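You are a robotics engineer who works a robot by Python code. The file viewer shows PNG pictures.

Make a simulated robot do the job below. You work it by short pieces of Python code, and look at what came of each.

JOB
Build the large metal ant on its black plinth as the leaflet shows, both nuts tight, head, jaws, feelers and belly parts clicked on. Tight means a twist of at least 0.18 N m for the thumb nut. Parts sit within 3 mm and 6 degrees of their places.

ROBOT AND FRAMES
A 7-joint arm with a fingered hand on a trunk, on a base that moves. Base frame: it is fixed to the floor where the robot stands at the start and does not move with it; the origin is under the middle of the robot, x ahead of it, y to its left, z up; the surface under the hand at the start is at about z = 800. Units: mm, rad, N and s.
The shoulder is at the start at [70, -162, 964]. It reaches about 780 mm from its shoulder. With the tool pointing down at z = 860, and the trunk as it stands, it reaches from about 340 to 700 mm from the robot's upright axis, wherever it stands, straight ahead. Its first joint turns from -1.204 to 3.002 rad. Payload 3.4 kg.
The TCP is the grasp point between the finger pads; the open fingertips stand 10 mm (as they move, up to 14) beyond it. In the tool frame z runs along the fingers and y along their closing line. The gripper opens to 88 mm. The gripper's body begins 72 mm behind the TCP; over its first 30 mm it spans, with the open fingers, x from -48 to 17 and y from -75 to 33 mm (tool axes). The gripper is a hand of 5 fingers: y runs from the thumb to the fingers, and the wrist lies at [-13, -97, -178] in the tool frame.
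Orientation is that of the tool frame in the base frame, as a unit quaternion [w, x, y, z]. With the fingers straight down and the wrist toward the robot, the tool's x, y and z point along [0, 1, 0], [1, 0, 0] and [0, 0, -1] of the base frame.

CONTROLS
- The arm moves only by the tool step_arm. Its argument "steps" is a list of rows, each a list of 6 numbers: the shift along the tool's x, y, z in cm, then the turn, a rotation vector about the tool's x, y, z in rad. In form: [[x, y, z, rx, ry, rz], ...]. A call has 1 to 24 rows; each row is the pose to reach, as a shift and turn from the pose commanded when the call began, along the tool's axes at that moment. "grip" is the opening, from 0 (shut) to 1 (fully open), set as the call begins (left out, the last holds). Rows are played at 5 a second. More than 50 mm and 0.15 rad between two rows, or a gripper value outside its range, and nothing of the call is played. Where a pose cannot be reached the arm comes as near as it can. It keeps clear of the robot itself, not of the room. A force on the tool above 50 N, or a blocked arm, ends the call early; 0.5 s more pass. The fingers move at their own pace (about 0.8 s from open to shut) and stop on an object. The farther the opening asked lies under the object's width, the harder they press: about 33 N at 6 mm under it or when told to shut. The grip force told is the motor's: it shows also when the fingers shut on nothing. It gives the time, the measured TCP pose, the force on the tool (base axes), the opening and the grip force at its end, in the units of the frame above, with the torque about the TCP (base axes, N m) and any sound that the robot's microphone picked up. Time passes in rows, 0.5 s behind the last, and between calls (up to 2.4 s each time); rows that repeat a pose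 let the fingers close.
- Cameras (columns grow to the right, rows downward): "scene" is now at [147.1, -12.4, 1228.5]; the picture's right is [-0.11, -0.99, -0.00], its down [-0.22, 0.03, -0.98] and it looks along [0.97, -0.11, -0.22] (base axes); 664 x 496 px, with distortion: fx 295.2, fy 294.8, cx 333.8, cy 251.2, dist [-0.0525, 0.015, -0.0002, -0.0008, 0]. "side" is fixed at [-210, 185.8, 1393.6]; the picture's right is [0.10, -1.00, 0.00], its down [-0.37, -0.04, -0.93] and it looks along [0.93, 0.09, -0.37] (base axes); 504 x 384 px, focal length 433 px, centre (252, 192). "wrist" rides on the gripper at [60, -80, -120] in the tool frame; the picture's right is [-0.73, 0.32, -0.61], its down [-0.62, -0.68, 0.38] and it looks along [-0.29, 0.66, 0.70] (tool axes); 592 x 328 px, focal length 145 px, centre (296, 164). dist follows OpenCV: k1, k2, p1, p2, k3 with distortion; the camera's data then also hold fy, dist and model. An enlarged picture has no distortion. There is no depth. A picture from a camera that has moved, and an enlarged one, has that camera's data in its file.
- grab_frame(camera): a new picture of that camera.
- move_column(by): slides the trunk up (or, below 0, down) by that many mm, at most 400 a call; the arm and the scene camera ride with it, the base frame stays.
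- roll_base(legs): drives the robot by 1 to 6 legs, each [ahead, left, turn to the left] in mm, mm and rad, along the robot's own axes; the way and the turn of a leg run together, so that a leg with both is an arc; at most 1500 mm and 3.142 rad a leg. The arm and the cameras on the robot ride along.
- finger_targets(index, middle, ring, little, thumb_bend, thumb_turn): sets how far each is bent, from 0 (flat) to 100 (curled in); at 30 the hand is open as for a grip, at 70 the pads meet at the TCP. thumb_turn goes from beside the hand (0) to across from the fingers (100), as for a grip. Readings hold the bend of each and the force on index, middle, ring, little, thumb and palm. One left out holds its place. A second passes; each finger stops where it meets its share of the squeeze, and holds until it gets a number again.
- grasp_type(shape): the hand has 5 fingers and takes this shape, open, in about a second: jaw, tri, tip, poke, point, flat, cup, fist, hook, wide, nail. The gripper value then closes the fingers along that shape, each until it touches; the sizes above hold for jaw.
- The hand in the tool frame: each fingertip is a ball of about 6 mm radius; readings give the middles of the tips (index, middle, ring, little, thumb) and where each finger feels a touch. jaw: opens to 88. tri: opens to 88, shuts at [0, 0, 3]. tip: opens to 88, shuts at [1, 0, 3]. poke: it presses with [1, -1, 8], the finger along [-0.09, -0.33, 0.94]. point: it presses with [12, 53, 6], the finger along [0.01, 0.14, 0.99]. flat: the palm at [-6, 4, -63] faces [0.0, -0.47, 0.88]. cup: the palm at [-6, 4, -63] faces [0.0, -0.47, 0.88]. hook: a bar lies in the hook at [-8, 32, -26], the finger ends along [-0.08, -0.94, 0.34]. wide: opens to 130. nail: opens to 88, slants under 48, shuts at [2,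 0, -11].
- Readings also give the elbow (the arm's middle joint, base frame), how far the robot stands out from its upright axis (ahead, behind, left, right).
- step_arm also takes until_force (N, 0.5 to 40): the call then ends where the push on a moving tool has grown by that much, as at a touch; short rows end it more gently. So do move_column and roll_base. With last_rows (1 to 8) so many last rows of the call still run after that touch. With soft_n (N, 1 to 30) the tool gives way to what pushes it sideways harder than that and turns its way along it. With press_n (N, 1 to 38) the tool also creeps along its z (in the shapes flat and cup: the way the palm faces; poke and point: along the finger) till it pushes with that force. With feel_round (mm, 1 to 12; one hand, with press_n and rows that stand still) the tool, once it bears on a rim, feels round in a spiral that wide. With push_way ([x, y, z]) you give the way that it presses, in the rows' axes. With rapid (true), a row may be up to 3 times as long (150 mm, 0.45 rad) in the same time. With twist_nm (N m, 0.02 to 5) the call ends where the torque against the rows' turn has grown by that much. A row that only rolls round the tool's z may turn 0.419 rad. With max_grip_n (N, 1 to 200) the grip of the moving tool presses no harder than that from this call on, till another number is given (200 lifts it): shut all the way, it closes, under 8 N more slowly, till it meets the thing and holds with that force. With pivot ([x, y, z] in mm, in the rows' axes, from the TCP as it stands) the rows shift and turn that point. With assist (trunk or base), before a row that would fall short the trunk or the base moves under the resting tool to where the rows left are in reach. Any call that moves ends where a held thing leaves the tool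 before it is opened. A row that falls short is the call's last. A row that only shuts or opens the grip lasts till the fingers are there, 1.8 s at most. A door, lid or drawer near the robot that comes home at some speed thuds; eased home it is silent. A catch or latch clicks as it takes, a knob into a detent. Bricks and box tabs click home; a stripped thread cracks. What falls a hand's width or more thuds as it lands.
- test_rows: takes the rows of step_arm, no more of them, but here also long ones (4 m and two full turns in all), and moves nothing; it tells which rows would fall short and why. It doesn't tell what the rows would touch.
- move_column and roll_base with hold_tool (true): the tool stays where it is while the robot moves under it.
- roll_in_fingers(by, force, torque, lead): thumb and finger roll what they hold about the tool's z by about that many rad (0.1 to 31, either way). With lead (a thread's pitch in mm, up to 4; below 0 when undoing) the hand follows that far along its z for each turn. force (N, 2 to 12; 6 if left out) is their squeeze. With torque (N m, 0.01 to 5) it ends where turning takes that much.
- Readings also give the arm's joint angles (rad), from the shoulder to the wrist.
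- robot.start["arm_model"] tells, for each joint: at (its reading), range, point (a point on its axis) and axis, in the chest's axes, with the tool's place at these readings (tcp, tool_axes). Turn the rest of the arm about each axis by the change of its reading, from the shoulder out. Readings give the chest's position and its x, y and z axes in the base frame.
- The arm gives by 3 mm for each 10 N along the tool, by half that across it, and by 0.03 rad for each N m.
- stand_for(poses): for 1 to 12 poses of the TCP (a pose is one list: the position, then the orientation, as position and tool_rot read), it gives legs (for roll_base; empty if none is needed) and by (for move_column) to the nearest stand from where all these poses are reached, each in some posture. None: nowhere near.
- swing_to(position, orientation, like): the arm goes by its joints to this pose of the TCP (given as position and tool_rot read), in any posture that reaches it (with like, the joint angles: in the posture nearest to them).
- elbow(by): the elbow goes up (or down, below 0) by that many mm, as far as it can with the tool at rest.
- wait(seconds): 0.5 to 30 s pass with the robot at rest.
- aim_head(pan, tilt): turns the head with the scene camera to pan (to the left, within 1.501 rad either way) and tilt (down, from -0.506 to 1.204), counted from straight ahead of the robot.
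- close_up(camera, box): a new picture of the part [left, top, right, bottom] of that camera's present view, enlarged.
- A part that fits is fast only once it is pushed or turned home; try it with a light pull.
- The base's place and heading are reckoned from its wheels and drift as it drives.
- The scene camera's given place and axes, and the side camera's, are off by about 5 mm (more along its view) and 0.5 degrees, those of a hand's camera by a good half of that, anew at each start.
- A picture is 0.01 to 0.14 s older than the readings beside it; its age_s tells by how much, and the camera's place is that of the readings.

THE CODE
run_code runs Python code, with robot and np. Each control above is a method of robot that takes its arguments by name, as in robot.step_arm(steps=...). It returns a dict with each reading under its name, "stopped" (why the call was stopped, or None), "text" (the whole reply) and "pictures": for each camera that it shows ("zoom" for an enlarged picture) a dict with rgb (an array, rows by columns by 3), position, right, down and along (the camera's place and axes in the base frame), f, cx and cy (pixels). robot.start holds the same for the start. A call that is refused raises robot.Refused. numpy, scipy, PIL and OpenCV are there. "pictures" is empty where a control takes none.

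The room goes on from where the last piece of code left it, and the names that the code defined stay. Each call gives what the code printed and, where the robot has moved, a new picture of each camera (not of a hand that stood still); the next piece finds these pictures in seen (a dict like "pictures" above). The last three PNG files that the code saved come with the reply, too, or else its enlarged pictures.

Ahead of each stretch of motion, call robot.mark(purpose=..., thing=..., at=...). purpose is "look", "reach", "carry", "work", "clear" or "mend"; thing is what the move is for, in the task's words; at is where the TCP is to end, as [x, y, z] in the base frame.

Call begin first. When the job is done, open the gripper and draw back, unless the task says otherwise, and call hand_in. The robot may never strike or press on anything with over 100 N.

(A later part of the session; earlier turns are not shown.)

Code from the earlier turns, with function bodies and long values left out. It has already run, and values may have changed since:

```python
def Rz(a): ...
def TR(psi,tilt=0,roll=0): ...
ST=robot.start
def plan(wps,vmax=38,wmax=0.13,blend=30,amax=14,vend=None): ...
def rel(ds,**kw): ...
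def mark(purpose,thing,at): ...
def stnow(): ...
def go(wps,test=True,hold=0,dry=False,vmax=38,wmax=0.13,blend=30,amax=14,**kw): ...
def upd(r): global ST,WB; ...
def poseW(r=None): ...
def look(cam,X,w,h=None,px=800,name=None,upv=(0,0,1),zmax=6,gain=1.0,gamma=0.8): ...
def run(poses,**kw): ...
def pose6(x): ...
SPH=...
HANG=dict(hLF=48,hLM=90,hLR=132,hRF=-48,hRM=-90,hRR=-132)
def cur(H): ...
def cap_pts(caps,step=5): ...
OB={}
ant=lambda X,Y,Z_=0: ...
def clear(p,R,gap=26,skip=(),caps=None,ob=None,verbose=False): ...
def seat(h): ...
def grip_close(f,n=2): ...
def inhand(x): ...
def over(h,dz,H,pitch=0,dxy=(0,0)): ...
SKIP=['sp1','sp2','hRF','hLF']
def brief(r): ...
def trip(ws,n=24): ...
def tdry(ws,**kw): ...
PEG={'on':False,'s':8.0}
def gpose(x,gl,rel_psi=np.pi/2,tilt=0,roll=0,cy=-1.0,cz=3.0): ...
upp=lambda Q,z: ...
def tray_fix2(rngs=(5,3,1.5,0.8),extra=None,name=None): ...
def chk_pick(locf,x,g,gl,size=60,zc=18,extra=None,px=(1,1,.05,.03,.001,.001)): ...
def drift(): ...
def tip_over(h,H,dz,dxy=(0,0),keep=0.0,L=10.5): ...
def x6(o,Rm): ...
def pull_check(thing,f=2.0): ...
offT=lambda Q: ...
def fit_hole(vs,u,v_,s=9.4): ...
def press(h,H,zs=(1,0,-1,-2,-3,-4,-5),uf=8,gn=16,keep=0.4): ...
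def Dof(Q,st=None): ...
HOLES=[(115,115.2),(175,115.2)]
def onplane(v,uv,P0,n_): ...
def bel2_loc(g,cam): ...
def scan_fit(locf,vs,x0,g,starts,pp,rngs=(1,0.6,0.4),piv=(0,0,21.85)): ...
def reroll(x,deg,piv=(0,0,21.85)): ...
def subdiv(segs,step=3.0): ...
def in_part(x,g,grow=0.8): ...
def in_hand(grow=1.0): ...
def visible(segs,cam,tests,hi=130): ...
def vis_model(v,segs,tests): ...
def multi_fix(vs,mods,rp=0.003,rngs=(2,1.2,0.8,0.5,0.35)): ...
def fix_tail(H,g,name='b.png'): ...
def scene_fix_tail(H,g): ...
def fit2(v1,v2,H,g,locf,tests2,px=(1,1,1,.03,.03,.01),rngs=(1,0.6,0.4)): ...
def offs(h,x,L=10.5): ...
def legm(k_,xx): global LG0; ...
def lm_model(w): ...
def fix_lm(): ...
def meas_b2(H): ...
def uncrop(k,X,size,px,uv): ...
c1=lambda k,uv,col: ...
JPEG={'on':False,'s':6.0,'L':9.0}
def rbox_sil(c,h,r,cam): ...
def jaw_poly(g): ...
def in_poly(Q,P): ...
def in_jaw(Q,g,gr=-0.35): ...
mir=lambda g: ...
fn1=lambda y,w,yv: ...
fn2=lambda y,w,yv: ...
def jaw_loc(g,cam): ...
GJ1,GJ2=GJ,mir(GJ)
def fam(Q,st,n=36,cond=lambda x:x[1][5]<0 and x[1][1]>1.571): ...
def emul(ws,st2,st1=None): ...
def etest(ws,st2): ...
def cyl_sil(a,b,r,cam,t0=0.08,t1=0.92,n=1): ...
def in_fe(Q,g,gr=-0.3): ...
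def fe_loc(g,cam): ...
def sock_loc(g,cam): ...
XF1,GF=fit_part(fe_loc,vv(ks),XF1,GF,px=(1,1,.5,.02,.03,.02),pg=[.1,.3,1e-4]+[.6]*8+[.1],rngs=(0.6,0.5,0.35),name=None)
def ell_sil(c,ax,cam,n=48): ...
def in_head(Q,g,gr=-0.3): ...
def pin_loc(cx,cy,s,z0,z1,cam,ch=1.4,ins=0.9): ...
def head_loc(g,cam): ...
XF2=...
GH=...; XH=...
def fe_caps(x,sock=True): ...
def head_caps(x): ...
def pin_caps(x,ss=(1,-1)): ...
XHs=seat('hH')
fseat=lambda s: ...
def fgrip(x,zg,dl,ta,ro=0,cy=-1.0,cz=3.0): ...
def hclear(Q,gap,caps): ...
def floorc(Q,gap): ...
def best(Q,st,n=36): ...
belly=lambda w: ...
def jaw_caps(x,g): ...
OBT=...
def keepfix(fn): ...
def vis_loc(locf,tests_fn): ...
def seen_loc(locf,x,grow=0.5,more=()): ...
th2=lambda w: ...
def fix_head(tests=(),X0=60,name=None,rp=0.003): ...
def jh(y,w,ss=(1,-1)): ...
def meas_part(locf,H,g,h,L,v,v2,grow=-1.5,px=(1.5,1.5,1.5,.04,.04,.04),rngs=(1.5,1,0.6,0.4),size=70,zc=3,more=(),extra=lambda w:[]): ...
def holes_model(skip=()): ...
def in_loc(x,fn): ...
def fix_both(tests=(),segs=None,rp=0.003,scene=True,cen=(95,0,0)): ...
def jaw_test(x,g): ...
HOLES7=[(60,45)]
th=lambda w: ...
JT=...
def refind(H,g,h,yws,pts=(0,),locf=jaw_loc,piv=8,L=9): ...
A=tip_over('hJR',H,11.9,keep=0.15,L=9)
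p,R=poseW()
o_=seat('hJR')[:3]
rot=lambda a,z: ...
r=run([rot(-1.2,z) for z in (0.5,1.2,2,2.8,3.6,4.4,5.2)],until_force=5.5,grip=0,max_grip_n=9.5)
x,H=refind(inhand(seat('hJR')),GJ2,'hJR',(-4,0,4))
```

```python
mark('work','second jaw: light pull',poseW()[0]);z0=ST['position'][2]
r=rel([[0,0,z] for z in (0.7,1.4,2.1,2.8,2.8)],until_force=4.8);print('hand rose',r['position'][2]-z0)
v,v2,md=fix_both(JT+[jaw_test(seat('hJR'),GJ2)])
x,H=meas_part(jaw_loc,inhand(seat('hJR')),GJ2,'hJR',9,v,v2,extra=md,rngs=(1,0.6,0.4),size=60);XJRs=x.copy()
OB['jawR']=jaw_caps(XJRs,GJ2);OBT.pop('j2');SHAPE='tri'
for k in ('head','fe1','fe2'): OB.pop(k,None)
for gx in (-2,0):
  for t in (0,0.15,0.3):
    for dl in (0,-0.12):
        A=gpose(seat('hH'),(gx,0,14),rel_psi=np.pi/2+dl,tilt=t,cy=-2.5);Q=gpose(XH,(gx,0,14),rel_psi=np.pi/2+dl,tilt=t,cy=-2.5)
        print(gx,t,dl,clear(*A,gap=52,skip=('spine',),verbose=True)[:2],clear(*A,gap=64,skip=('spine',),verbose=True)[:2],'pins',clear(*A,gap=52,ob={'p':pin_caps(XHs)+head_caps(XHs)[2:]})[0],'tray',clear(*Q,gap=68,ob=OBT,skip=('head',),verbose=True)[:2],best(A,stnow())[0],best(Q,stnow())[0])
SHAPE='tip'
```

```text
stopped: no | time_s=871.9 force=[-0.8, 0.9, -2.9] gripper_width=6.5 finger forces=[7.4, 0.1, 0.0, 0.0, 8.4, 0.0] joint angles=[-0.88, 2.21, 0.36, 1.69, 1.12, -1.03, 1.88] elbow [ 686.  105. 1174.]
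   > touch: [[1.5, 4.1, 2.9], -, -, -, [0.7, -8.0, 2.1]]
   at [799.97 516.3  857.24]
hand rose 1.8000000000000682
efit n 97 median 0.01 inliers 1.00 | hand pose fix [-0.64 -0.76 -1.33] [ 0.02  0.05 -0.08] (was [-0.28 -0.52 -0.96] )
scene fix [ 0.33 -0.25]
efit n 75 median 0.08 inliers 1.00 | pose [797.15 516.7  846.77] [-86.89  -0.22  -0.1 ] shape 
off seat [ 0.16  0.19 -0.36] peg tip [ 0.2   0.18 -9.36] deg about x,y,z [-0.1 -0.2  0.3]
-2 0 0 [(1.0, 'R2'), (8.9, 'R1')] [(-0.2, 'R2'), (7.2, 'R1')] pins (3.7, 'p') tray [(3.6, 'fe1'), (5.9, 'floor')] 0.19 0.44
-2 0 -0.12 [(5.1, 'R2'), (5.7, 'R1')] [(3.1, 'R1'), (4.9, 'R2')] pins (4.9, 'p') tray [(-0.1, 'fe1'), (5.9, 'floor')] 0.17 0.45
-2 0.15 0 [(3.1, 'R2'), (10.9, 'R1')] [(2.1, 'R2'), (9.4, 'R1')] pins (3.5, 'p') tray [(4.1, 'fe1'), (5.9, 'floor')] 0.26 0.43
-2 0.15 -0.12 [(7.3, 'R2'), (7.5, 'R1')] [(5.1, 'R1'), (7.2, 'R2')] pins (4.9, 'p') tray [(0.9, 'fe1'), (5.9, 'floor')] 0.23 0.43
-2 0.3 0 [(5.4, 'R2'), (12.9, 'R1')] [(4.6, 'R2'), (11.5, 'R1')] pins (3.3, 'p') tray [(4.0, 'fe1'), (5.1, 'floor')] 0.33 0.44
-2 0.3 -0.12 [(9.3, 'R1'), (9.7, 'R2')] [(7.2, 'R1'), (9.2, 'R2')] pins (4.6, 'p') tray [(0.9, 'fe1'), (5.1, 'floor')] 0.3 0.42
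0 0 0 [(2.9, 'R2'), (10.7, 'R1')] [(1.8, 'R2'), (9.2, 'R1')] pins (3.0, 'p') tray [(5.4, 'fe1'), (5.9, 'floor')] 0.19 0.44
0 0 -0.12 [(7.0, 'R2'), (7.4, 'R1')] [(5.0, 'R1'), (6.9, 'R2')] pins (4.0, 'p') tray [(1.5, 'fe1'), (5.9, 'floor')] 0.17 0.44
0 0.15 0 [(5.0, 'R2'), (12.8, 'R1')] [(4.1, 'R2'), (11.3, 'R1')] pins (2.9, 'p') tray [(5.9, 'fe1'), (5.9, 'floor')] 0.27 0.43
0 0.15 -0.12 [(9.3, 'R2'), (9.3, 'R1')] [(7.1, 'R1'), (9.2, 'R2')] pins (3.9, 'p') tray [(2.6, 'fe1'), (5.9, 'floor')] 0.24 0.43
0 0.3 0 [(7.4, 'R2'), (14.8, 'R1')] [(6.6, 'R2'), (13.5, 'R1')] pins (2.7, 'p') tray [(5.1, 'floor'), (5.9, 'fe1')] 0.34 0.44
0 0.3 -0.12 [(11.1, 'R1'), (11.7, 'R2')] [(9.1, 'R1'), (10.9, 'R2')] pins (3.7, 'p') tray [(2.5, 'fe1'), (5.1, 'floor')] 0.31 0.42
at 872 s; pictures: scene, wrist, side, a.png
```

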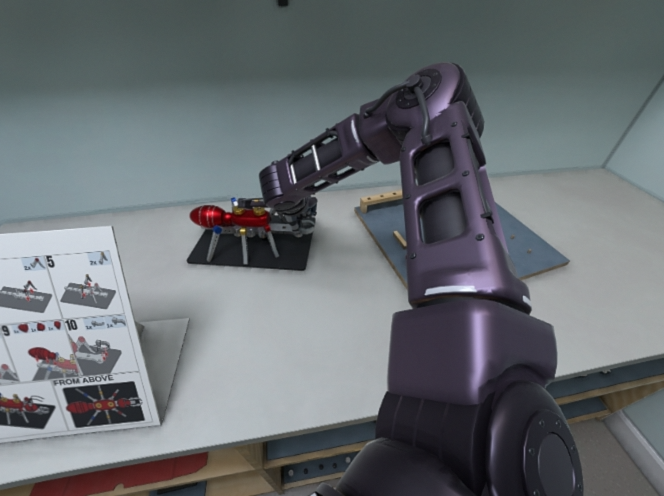

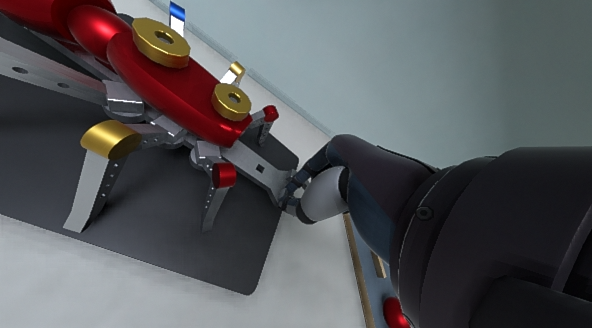

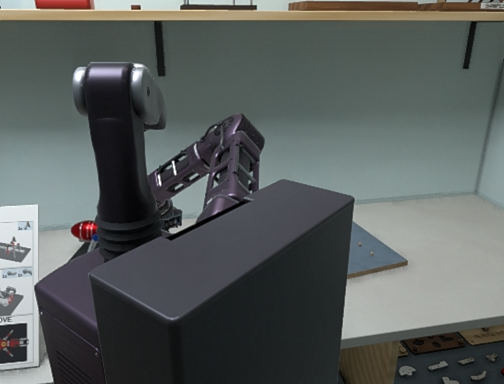

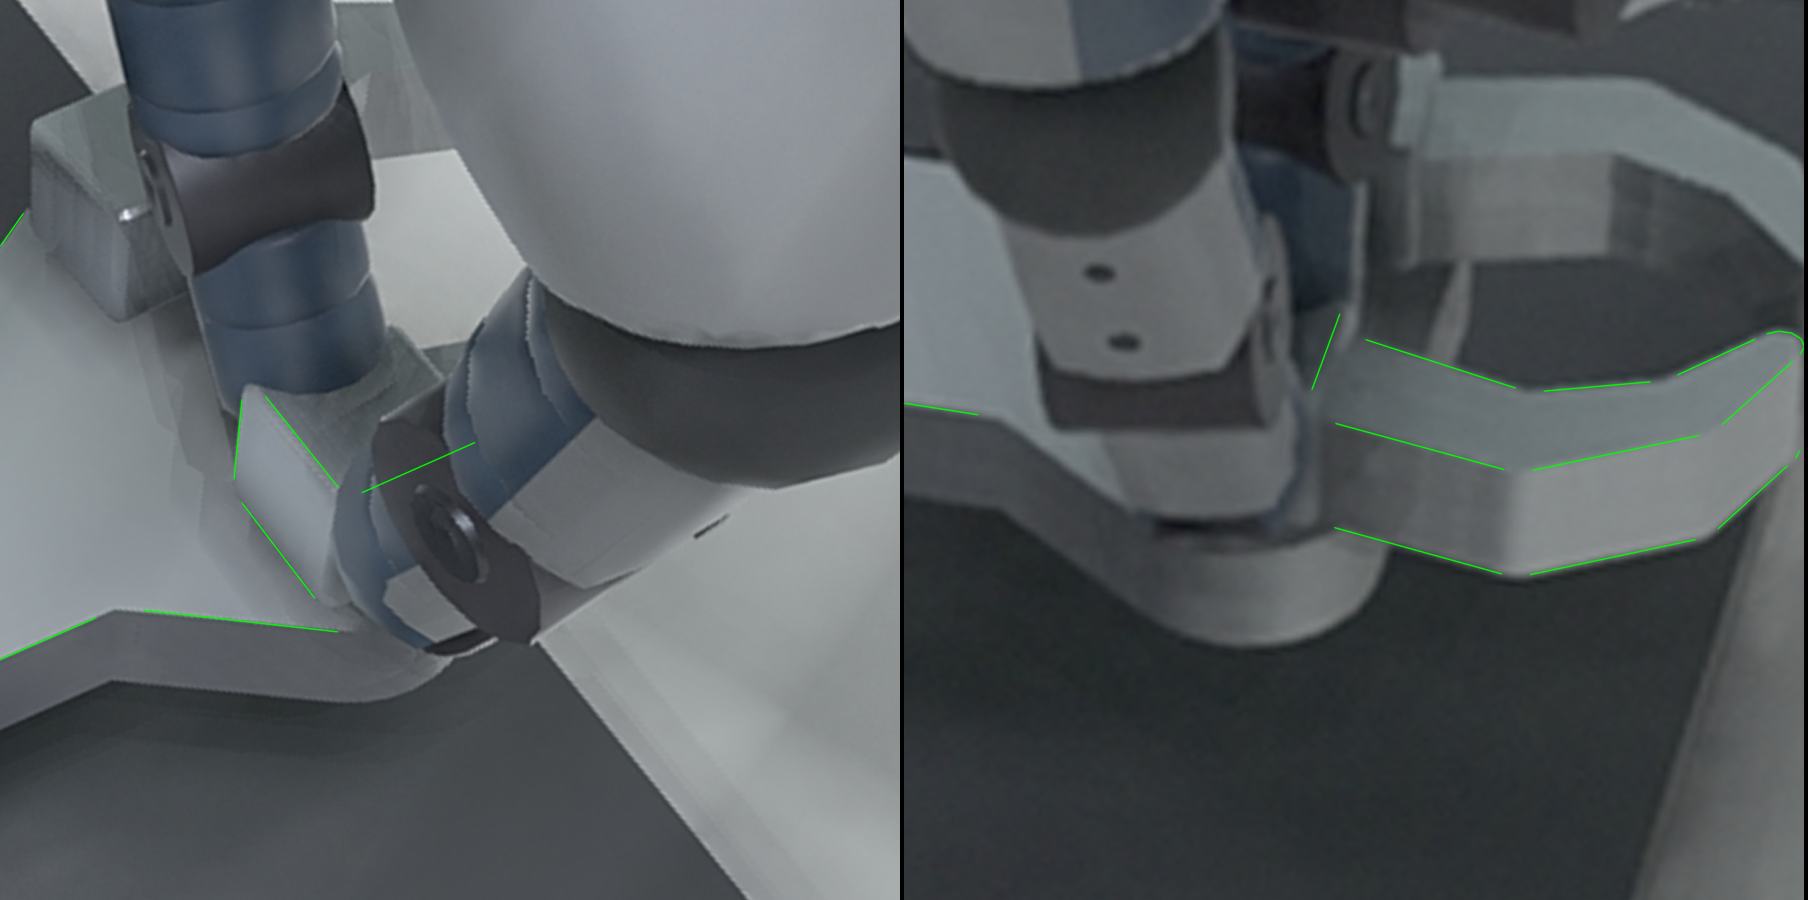

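```python
print(SPH,HANG,th,HOLES,HOLES7,GF,XF1,XF2,list(OB),list(OBT))
print(poseW(),ST['fingertips'],ST['gripper_width'])
v1=look('scene',ant(95,0,15),200,160,px=1000,name='a.png')
v2=look('scene',pose6(XH)[0]+[0,0,15],260,200,px=1000,name='b.png')
```

```text
{'hb1': (-117.2, 0), 'hb2': (-84.2, 0), 'hb3': (-56.2, 0), 'hH': (75.8, 0), 'hJL': (112.8, 14), 'hJR': (112.8, -14), 'hLF': (30, 22.1), 'hLM': (0, 22.1), 'hLR': (-30, 22.1), 'hRF': (30, -22.1), 'hRM': (0, -22.1), 'hRR': (-30, -22.1), 'sp1': (-24, 0), 'sp2': (24, 0)} {'hLF': 48, 'hLM': 90, 'hLR': 132, 'hRF': -48, 'hRM': -90, 'hRR': -132, 'hb1': 0, 'hb2': 0, 'hb3': 0, 'hH': 0, 'hJL': 0, 'hJR': 0} <function <lambda> at 0x7fa058faa520> [(115, 115.2), (175, 115.2), (255, 115.2)] [(60, 45), (140, 45)] [ 6.01 18.07 13.    3.25 29.78  9.04 46.72 34.48 49.59 58.02 37.54  0.95] [659.16 218.88 819.59   0.25   0.62   0.  ] [878.06 128.15 819.7   -1.16   0.62   0.01] ['B1', 'B2', 'Y1', 'Y2', 'R1', 'R2', 'rack', 'waist', 'bel1', 'bel2', 'thorax', 'spine', 'posts', 'pin150', 'pin463', 'nutR', 'nutF', 'leaf', 'jawL', 'jawR'] ['head', 'fe1', 'fe2', 'bars']
(array([799.62, 516.04, 856.87]), array([[ 0.01,  1.  ,  0.05],
       [ 1.  , -0.01, -0.03],
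       [-0.03,  0.05, -1.  ]])) [[0.5, 6.0, 2.9], [-7.4, -1.4, -49.1], [-20.2, -3.8, -54.9], [-29.5, -4.2, -57.8], [0.0, -10.9, 2.1]] 6.5
at 872 s; pictures: a.png, b.png
```

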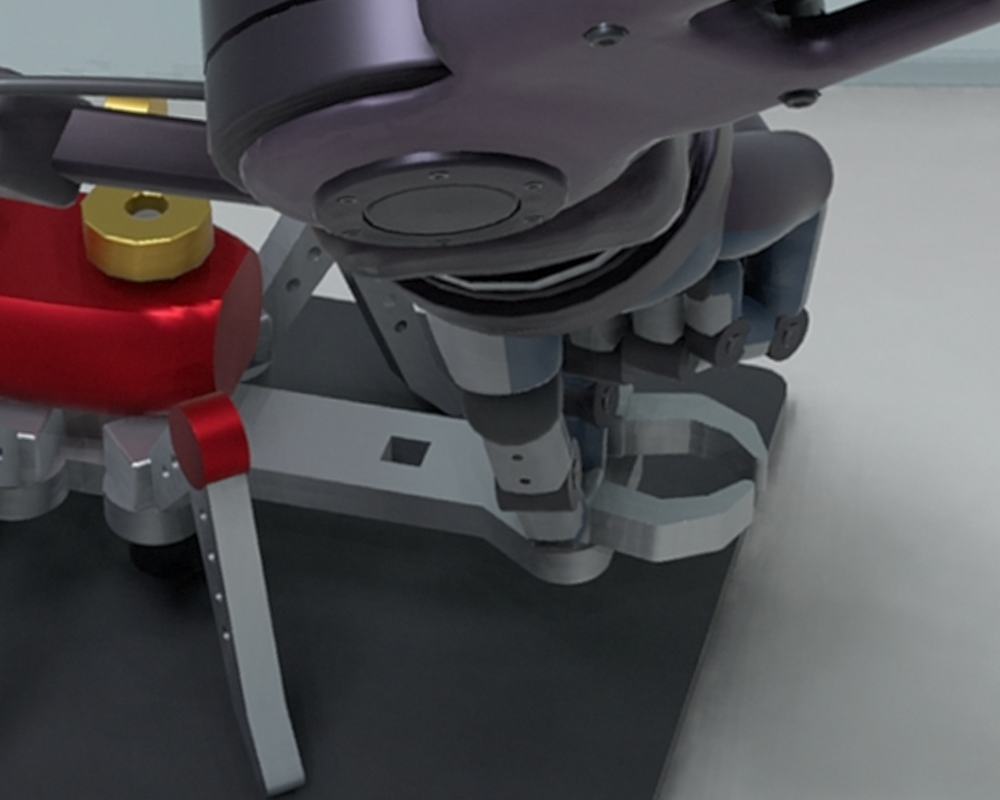

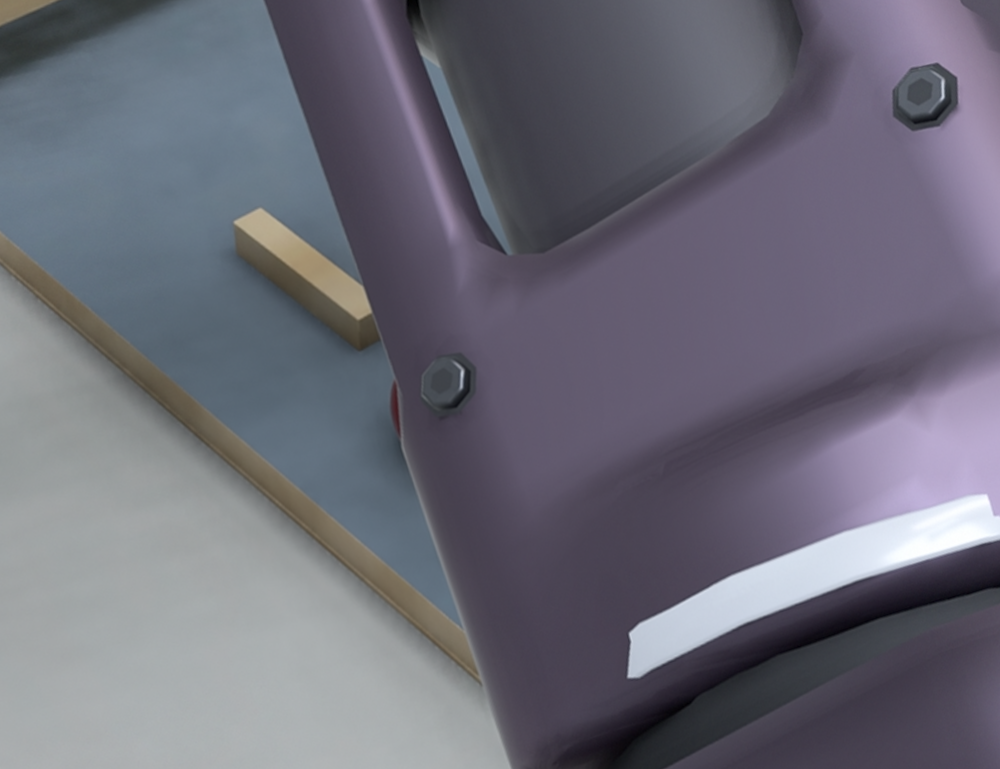

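```python
if 'hJR' not in SKIP: SKIP.append('hJR')
GLH=(-0.5,0,14)
Qg=gpose(XH,GLH,rel_psi=np.pi/2-0.02,tilt=0.2,cy=-1.0)
Qh=offT(upp(Qg,62))
p,R=poseW()
ws=[(p-R[:,1]*2.5+[0,0,38],R),(np.array([790,440,925.]),TR(0.12,0.06)),Qh]
print(Qg,tdry(ws,blend=28))
SHAPE='tri'
for gap in (56,60,64,68,72):
    print(gap,[clear(*upp(Qg,z),gap=gap,ob={k:OBT[k] for k in OBT if k!='head'},verbose=True) for z in (0,15)],round(hclear(Qg,gap,cap_pts(pin_caps(XH))),1))
print(clear(*Qh,gap=100,ob=OBT,verbose=True))
SHAPE='tip'
for Q in plan(ws,blend=28): print(np.round(Q[0]),clear(*Q,gap=27))
```

```text
(array([759.98, 238.63, 832.86]), array([[-0.42,  0.9 , -0.08],
       [ 0.89,  0.43,  0.18],
       [ 0.2 ,  0.  , -0.98]])) (11, 'every row is in reach')
56 [[(5.8, 'floor'), (6.8, 'fe1'), (12.9, 'bars')], [(12.4, 'fe1'), (20.8, 'floor'), (21.0, 'bars')]] 8.3
60 [[(5.8, 'floor'), (5.8, 'fe1'), (11.2, 'bars')], [(11.2, 'fe1'), (19.5, 'bars'), (20.8, 'floor')]] 8.9
64 [[(5.0, 'fe1'), (5.8, 'floor'), (9.6, 'bars')], [(10.0, 'fe1'), (18.0, 'bars'), (20.8, 'floor')]] 9.5
68 [[(4.5, 'fe1'), (5.8, 'floor'), (8.0, 'bars')], [(8.8, 'fe1'), (16.7, 'bars'), (20.8, 'floor')]] 10.1
72 [[(4.2, 'fe1'), (5.8, 'floor'), (6.2, 'bars')], [(7.8, 'fe1'), (15.4, 'bars'), (20.8, 'floor')]] 10.7
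[(37.6, 'fe1'), (38.0, 'head'), (56.0, 'bars')]
[799. 516. 867.] [(1.7, 'jawR')]
[797. 510. 890.] [(22.2, 'jawR')]
[794. 480. 909.] [(43.6, 'jawR')]
[790. 446. 920.] [(63.5, 'jawR')]
[786. 411. 921.] [(85.1, 'jawR')]
[781. 376. 915.] [(88.2, 'floor')]
[776. 340. 910.] [(82.9, 'floor')]
[771. 305. 904.] [(77.5, 'floor')]
[766. 271. 899.] [(72.3, 'floor')]
[763. 251. 896.] [(69.1, 'floor')]
[762. 243. 895.] [(67.9, 'floor')]
at 872 s; pictures: scene, wrist, side
```

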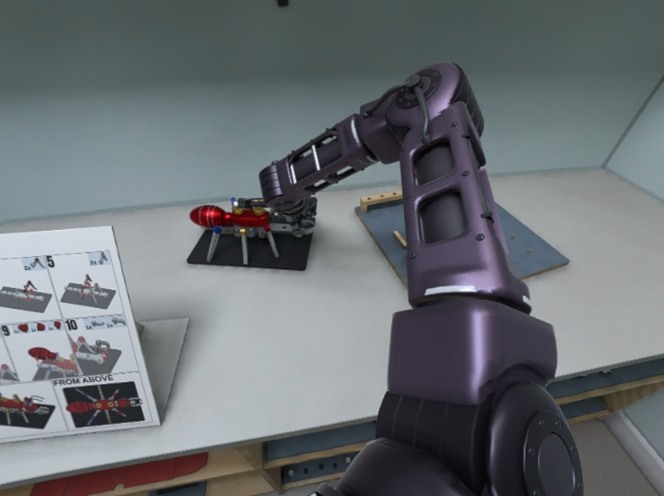

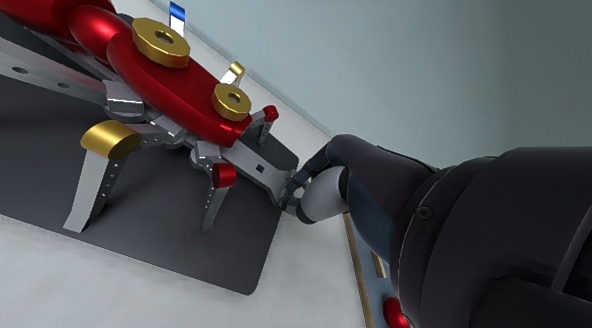

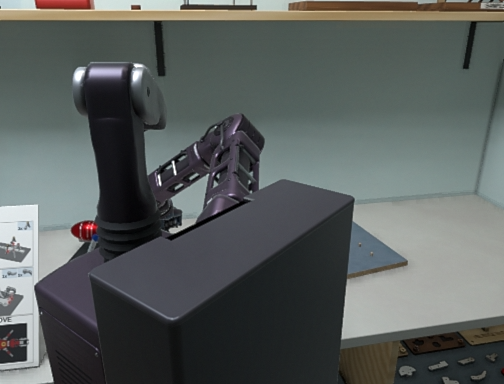

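```python
p,R=poseW()
mark('clear','jaws',p+[0,0,38])
r=rel([-R[:,1]*1.2,-R[:,1]*2.4],grip=15/88)
print(ST['fingertips'])
assert max(ST['finger forces'])<1.0 and not r['stopped']
mark('reach','head',Qh[0])
p,R=poseW()
ws=[(p+[0,0,40],R),(np.array([790,440,925.]),TR(0.12,0.06)),Qh]
r=go(ws,blend=26)
keepfix(lambda:robot.grasp_type(shape='tri'));SHAPE='tri'
print(ST['fingertips'])
v1=look('scene',ant(95,0,15),200,160,px=1000,name='a.png')
```

```text
stopped: no | time_s=873.5 force=[1.1, -0.8, 0.5] gripper_width=13.1 finger forces=[0.8, 0.1, 0.1, 0.0, 0.0, 0.0] joint angles=[-0.88, 2.21, 0.36, 1.7, 1.11, -1.04, 1.89] elbow [ 688.  106. 1177.]
   > touch: [[-0.1, 6.5, 2.8], -, -, -, -]
   at [796.96 516.64 858.96]
[[0.5, 11.2, 3.2], [-7.4, -1.4, -49.1], [-20.2, -3.8, -54.9], [-29.5, -4.2, -57.8], [0.0, -13.2, 2.6]]
stopped: no | time_s=876.4 force=[0.3, -0.1, -0.7] gripper_width=18.7 finger forces=[0.1, 0.0, 0.0, 0.1, 0.0, 0.0] joint angles=[0.9, 2.23, -1.42, 1.89, 1.96, -0.42, 0.18] elbow [ 478. -103. 1180.]
   at [761.89 241.43 894.02] off [-0.08 -1.41 -0.84] deg [0.38 0.17 0.05]
Traceback (most recent call last):
  File "code383", line 10, in <module>
    keepfix(lambda:robot.grasp_type(shape='tri'));SHAPE='tri'
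    ~~~~~~~^^^^^^^^^^^^^^^^^^^^^^^^^^^^^^^^^^^^^^
  File "code350", line 6, in keepfix
    kk=tuple(np.round(ST['position'],0))+(STAND,);pe,pr=PE[kk].copy(),PR[kk].copy();r=upd(fn());brief(r)
                                                                      ~~^^^^
KeyError: (np.float64(771.0), np.float64(219.0), np.float64(894.0), 12)
at 876 s; pictures: scene, wrist, side
```

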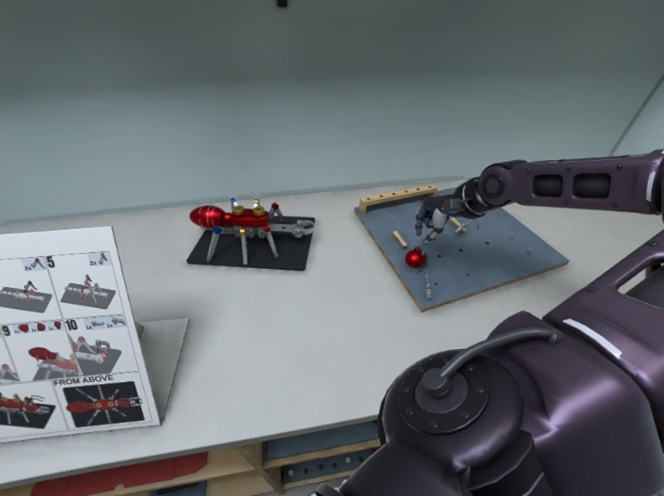

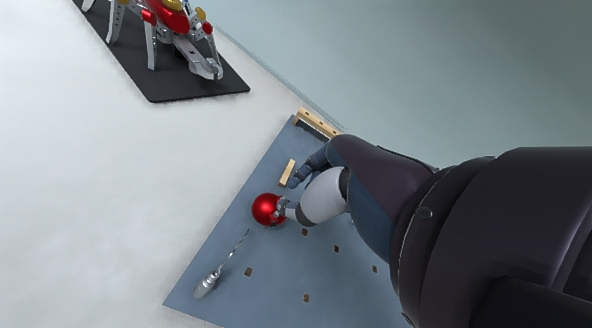

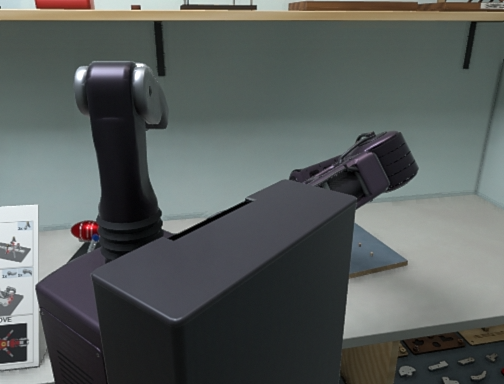

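```python
r=upd(robot.grasp_type(shape='tri'));brief(r);SHAPE='tri';print(ST['fingertips'])
v1=look('scene',ant(95,0,15),200,160,px=1000,name='b.png')
PEG['on']=False
x,H=chk_pick(head_loc,XH,GH,GLH,size=80,zc=22,extra=th)
print(x-XH)
```

```text
stopped: no | time_s=877.3 force=[0.2, 0.2, 0.2] gripper_width=79.4 finger forces=[0.0, 0.0, 0.1, 0.1, 0.1, 0.0] joint angles=[0.9, 2.23, -1.41, 1.89, 1.95, -0.42, 0.19] elbow [ 483. -101. 1181.]
[[5.5, 47.7, 2.1], [-7.0, 45.3, 3.7], [-21.5, -5.5, -47.5], [-30.9, -5.9, -51.6], [0.4, -50.1, 1.7]]
efit n 131 median 0.06 inliers 0.85 | hand pose fix [ 2.81 -0.7  -4.39] [-0.1   0.14 -0.  ] (was [ 0.36 -0.48  0.36] )
efit n 45 median 0.18 inliers 0.96 | pose [761.01 239.45 815.91] [-64.67   0.02  -0.13] shape 
in tool [-15.7  -5.1  71.7] tips [[5.5, 47.7, 2.1], [-7.0, 45.3, 3.7], [0.4, -50.1, 1.7]]
grip point in tool [-12.4  -5.1  58.1] [ 49.98 117.35  -0.  ]
[ 2.01  1.16 -0.   -0.02 -0.   -0.  ]
at 878 s; pictures: scene, wrist, side, b.png, a.png
```

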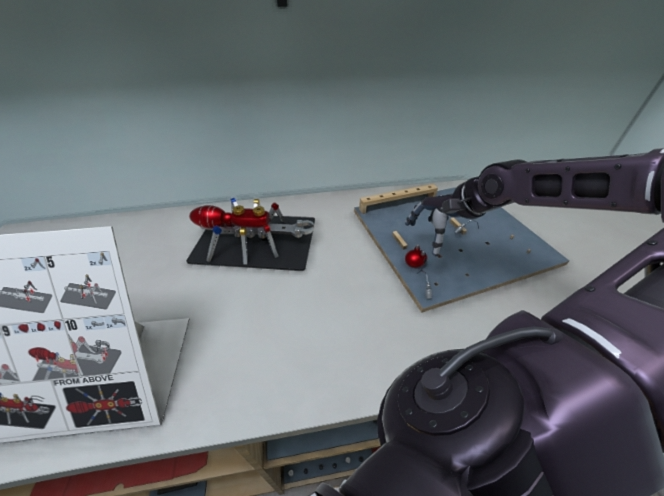

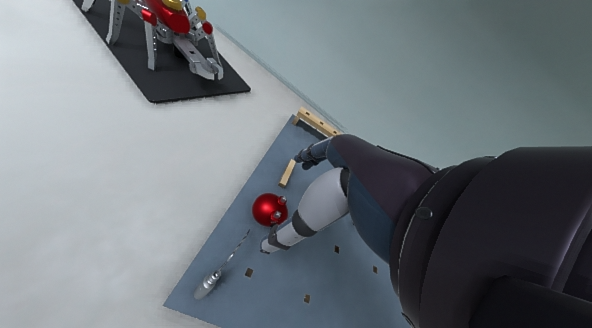

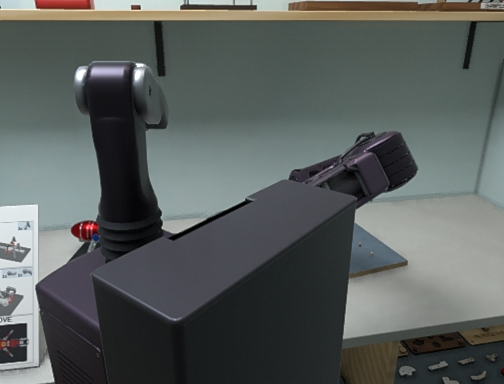

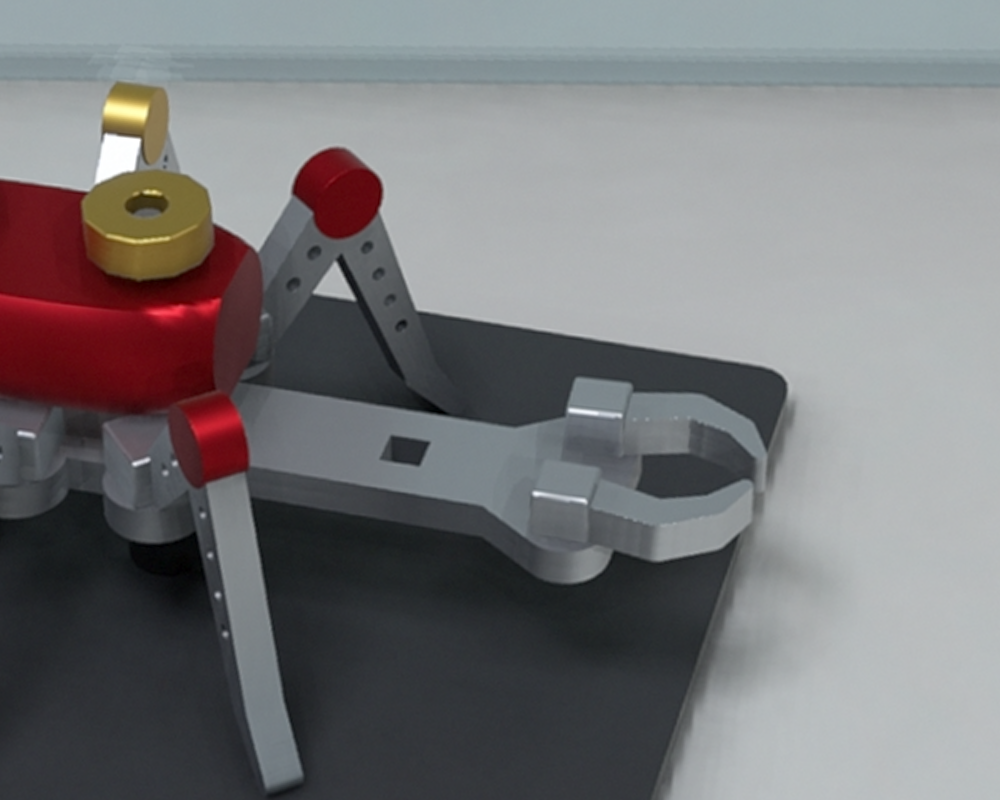

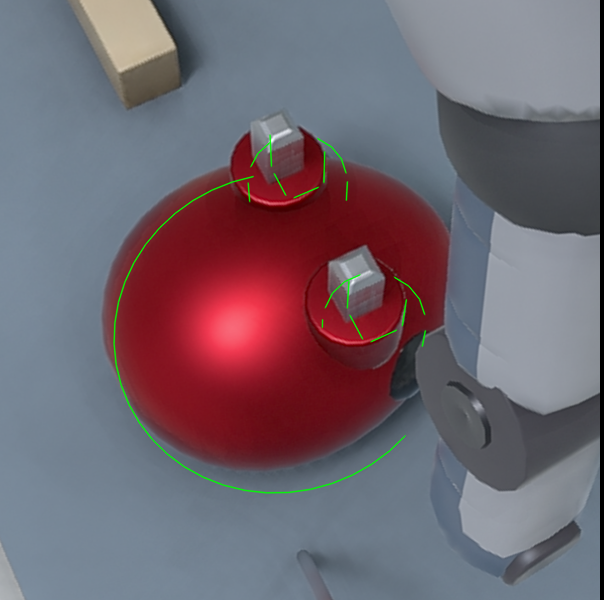

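```python
v2=tray_fix2(extra=th,name='a.png',rngs=(8,5,3,1.5,0.8))
print(poseW())
```

```text
efit n 169 median 0.05 inliers 0.96 | hand pose fix [-3.74 -4.11 -0.17] [-0.03  0.06 -0.  ] (was [ 0.36 -0.48  0.36] )
(array([759.11, 238.81, 893.53]), array([[-0.42,  0.9 , -0.09],
       [ 0.89,  0.43,  0.18],
       [ 0.2 , -0.  , -0.98]]))
at 878 s; pictures: a.png
```

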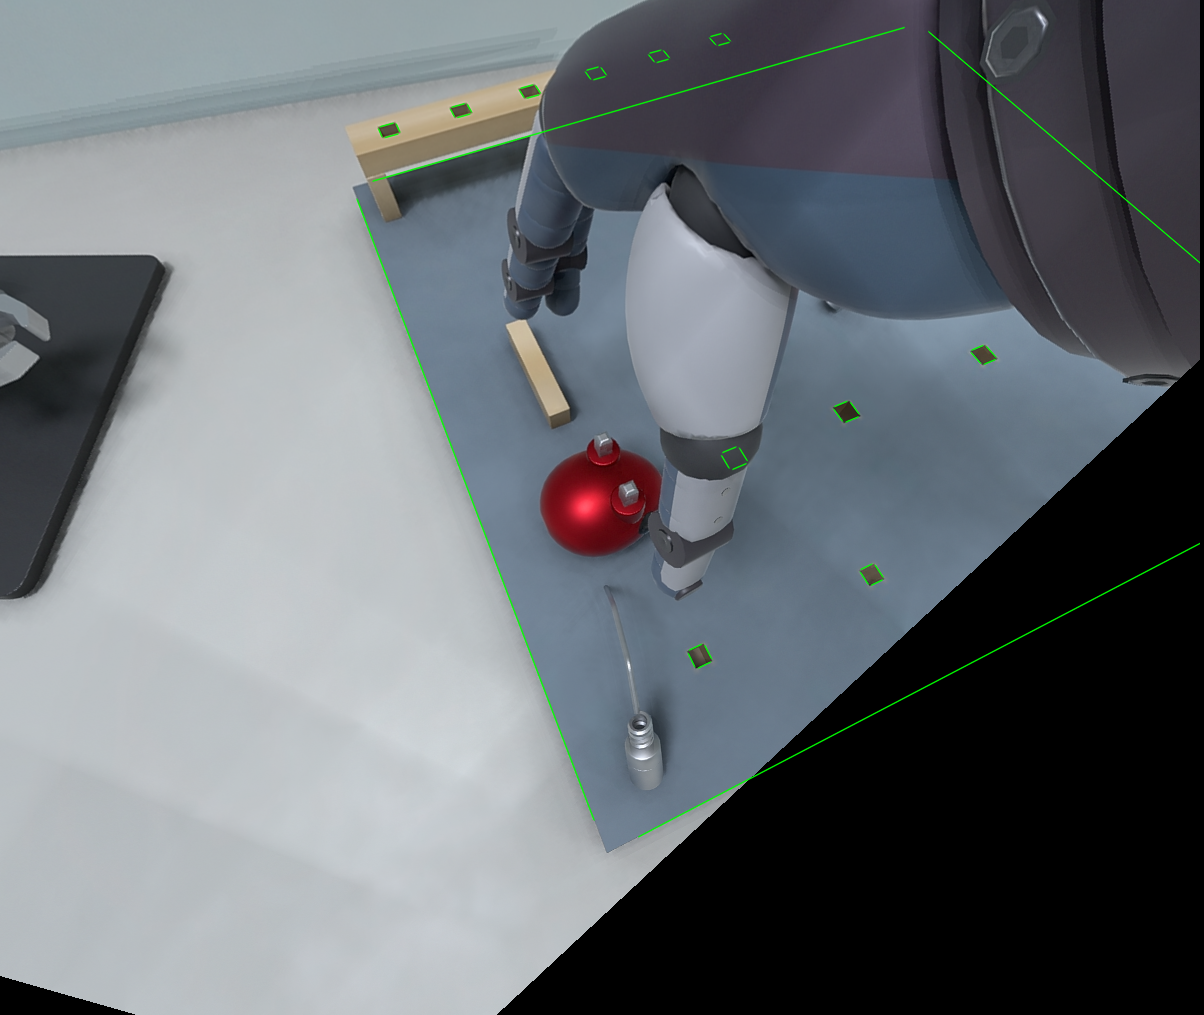

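```python
tray_fix2.__defaults__=((8,5,3,1.5,0.8),None,None)
x,H=chk_pick(head_loc,XH,GH,GLH,size=80,zc=22,extra=th)
print(x-XH, drift())
```

```text
efit n 169 median 0.04 inliers 0.95 | hand pose fix [-3.74 -4.11 -0.17] [-0.03  0.06 -0.  ] (was [ 0.36 -0.48  0.36] )
efit n 149 median 0.09 inliers 0.98 | pose [759.09 238.3  815.9 ] [-63.71   0.03  -0.12] shape 
in tool [-16.3  -0.1  75.9] tips [[5.5, 47.7, 2.1], [-7.0, 45.3, 3.7], [0.4, -50.1, 1.7]]
grip point in tool [-12.9  -0.1  62.3] [ 50.15 115.12  -0.01]
[ 0.08  0.01 -0.01 -0.   -0.    0.  ] [-3.61 -4.22  0.  ]
at 878 s; pictures: a.png
```

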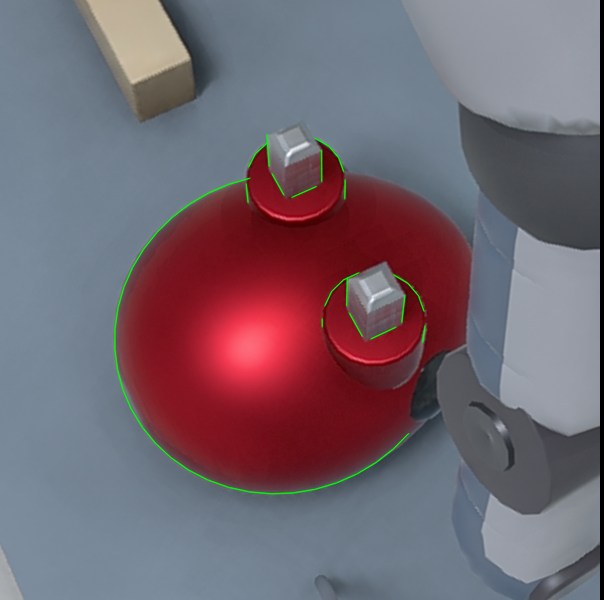

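```python
XH=x.copy()
Qg=gpose(XH,GLH,rel_psi=np.pi/2-0.02,tilt=0.2,cy=-1.0)
mark('reach','head',Qg[0])
r=go([upp(Qg,18),Qg],vmax=16,amax=7,blend=8,grip=56/88,until_force=3.0)
print(ST['fingertips'])
x,H=chk_pick(head_loc,XH,GH,GLH,size=90,zc=22,extra=th)
```

```text
stopped: no | time_s=881.4 force=[1.0, -0.2, 0.4] gripper_width=55.8 finger forces=[0.0, 0.0, 0.0, 0.1, 0.0, 0.0] joint angles=[0.85, 2.12, -1.56, 1.86, 1.86, -0.22, 0.24] elbow [ 509.  -99. 1164.]
   at [763.19 243.3  831.77] off [ 3.13  4.66 -1.07] deg [-0.13  0.15  0.17]
[[7.3, 34.3, 2.6], [-6.8, 33.9, 4.0], [-21.5, -5.5, -47.5], [-30.9, -5.9, -51.6], [-0.6, -35.2, 2.6]]
efit n 189 median 0.06 inliers 0.95 | hand pose fix [-2.21 -4.72 -0.21] [-0.03  0.02  0.01] (was [ 0.18 -0.75 -0.73] )
efit n 107 median 0.08 inliers 0.98 | pose [759.2  238.19 815.89] [-63.54   0.02  -0.12] shape 
in tool [-3.5 -2.  16. ] tips [[7.3, 34.3, 2.6], [-6.8, 33.9, 4.0], [-0.6, -35.2, 2.6]]
grip point in tool [-0.2 -2.   2.4] [ 50.3  115.17  -0.02]
at 881 s; pictures: scene, wrist, side, a.png
```

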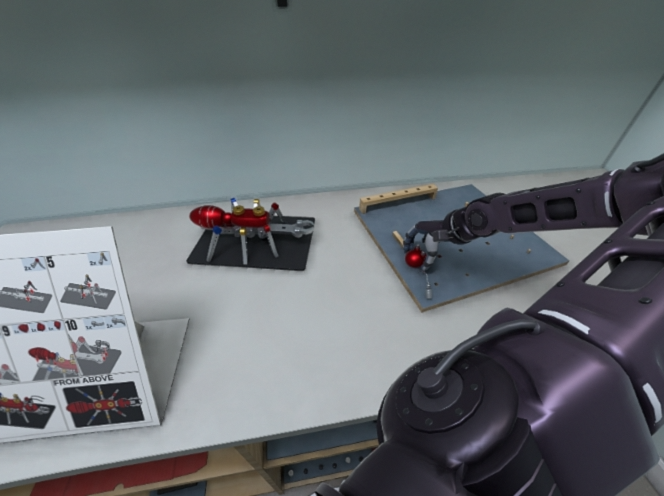

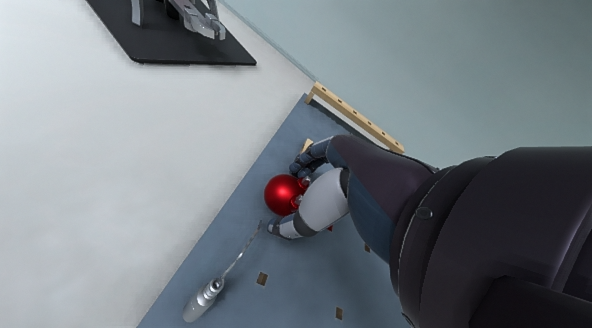

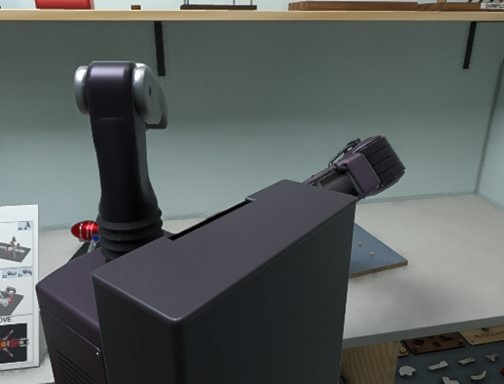

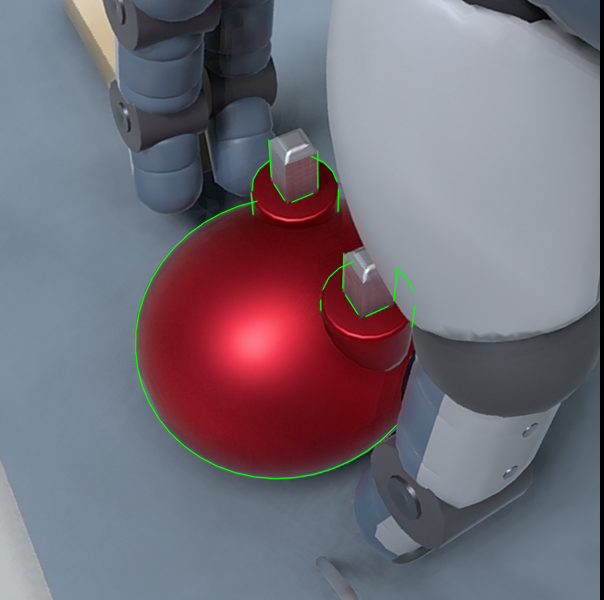

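```python
XH=x.copy()
r=keepfix(lambda:robot.step_arm(steps=[[0,0,0,0,0,0]],grip=0,max_grip_n=8)) if False else None
mark('work','head',poseW()[0])
r=grip_close(8)
x,H=chk_pick(head_loc,XH,GH,GLH,size=90,zc=22,extra=th,px=(1,1,.5,.05,.03,.03))
```

```text
stopped: no | time_s=882.6 force=[-0.2, -0.3, 0.4] gripper_width=37.2 finger forces=[2.9, 2.6, 0.1, 0.0, 5.7, 0.0] joint angles=[0.85, 2.12, -1.56, 1.86, 1.86, -0.22, 0.24] elbow [ 509.  -99. 1164.]
   > mean force: [-0.03, 0.0, -0.06]
   > touch: [[7.6, 20.3, 3.7], [-7.0, 19.2, 2.6], -, -, [0.4, -22.2, 4.3]]
   at [760.74 239.05 832.29]
stopped: no | time_s=883.4 force=[-1.1, -0.5, -0.2] gripper_width=36.8 finger forces=[3.7, 3.8, 0.0, 0.0, 7.4, 0.1] joint angles=[0.85, 2.12, -1.56, 1.86, 1.86, -0.22, 0.24] elbow [ 509.  -99. 1164.]
   > mean force: [-0.2, -0.34, 0.73]
   > touch: [[7.3, 19.8, 3.4], [-6.5, 18.7, 1.2], -, -, [0.0, -22.4, 4.1]]
   at [760.83 239.15 832.29]
[[7.2, 23.5, 2.4], [-6.3, 22.7, 3.6], [-20.8, -6.6, -52.8], [-31.1, -7.5, -57.1], [-0.2, -25.2, 2.2]]
efit n 190 median 0.06 inliers 0.95 | hand pose fix [-2.15 -4.87 -0.15] [-0.03  0.02 -0.01] (was [ 0.18 -0.77 -0.72] )
efit n 103 median 0.08 inliers 0.96 | pose [759.87 238.63 815.59] [-63.54  -0.14   0.33] shape 
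in tool [-3.2 -1.  16.4] tips [[7.2, 23.5, 2.4], [-6.3, 22.7, 3.6], [-0.2, -25.2, 2.2]]
grip point in tool [ 0.1 -1.2  2.8] [ 50.2  115.96  -0.32]
at 883 s; pictures: scene, wrist, side, a.png
```

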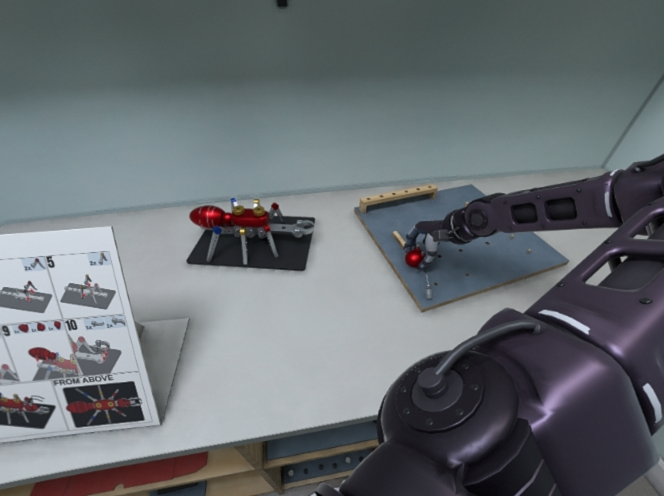

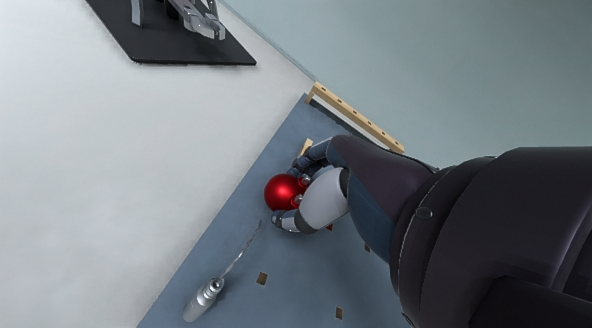

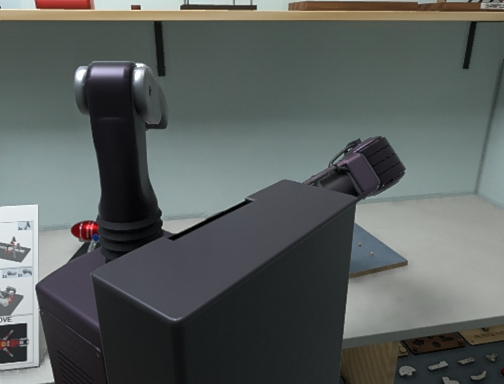

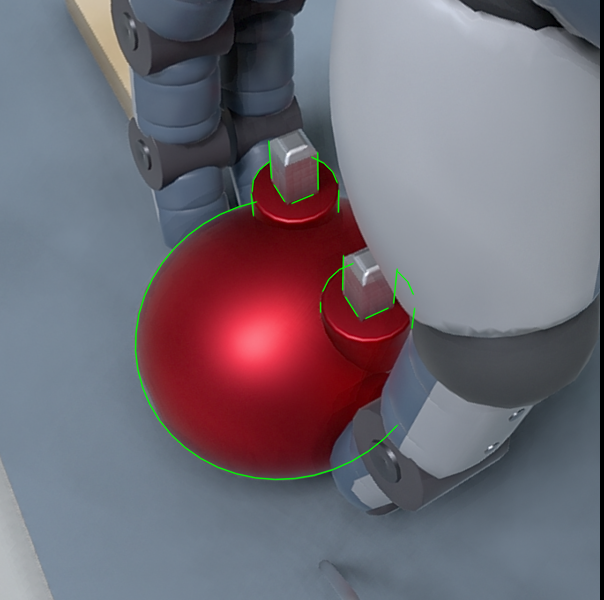

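```python
HH=H
def hov(dz,H=None,dxy=(0,0)): return over('hH',dz,H or HH,dxy=dxy)
Qs=hov(0);Qh=hov(22)
d=drift();print(d)
p,R=poseW()
ws=[(p+[0,0,34],R),(p+[3,22,62],R),(np.array([782,420,925.])+d,TR(0.2,0.2)),(Qh[0]+[-3,-16,30]+d,Qh[1]),(Qh[0]+d,Qh[1])]
print(tdry(ws,blend=24))
def headcaps_at(Q,H):
    o=Q[0]+Q[1]@H[0];Ro=Q[1]@H[1];x=x6(o,Ro);return head_caps(x)+[(o+Ro@[0,0,-7],o,5.7)]
def partclear(caps,ob):
    P,r_=cap_pts(caps,2);res=[]
    for k,c in ob.items():
        Q,rq=cap_pts(c,2);res.append((round(float((np.linalg.norm(P[:,None]-Q[None],axis=2)-r_[:,None]-rq[None]).min()),1),k))
    return sorted(res)[:2]
OBT.pop('head',None)
for Q in plan(ws,blend=24):
    Q2=(Q[0]-d*np.clip((Q[0][1]-260)/200,0,1),Q[1])
    print(np.round(Q2[0]),clear(*Q2,gap=49,ob={**OB,**OBT}),partclear(headcaps_at(Q2,HH),{**OB,**OBT}))
for z in (10,5,0): print(z,clear(*hov(z),gap=49,verbose=True),clear(*hov(z),gap=64,verbose=True))
print(trip([Qh,Qs,hov(-5)]))
```

```text
[-2.   -4.93  0.  ]
(13, 'every row is in reach')
[761. 239. 843.] [(13.4, 'fe1')] [(16.6, 'fe1'), (29.9, 'bars')]
[761. 243. 865.] [(24.6, 'fe1')] [(28.3, 'fe1'), (39.7, 'bars')]
[764. 265. 892.] [(51.3, 'fe1')] [(53.3, 'fe1'), (56.2, 'bars')]
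[768. 299. 902.] [(74.5, 'floor')] [(70.3, 'bars'), (80.7, 'fe1')]
[772. 334. 908.] [(81.3, 'floor')] [(91.7, 'bars'), (108.9, 'fe1')]
[776. 369. 915.] [(88.1, 'floor')] [(105.3, 'jawR'), (108.0, 'jawL')]
[780. 404. 922.] [(84.8, 'jawR')] [(80.0, 'jawR'), (83.0, 'jawL')]
[786. 439. 923.] [(66.3, 'jawR')] [(57.6, 'jawR'), (60.8, 'jawL')]
[793. 474. 921.] [(54.7, 'jawL')] [(38.0, 'jawR'), (43.2, 'jawL')]
[801. 508. 918.] [(49.3, 'jawL')] [(30.5, 'jawR'), (37.4, 'jawL')]
[807. 538. 909.] [(35.5, 'R2')] [(27.2, 'jawR'), (27.2, 'spine')]
[810. 551. 893.] [(17.4, 'R2')] [(11.1, 'spine'), (17.0, 'thorax')]
[810. 554. 886.] [(12.0, 'R2')] [(4.3, 'spine'), (11.9, 'thorax')]
10 [(8.7, 'R2'), (13.5, 'R1'), (19.1, 'spine')] [(6.7, 'R2'), (12.0, 'R1'), (24.1, 'spine')]
5 [(7.3, 'R2'), (12.6, 'R1'), (15.3, 'spine')] [(6.0, 'R2'), (10.9, 'R1'), (20.8, 'spine')]
0 [(6.9, 'R2'), (11.8, 'spine'), (12.4, 'R1')] [(5.5, 'R2'), (10.6, 'R1'), (17.9, 'spine')]
every row is in reach
at 883 s; pictures: scene, wrist, side
```

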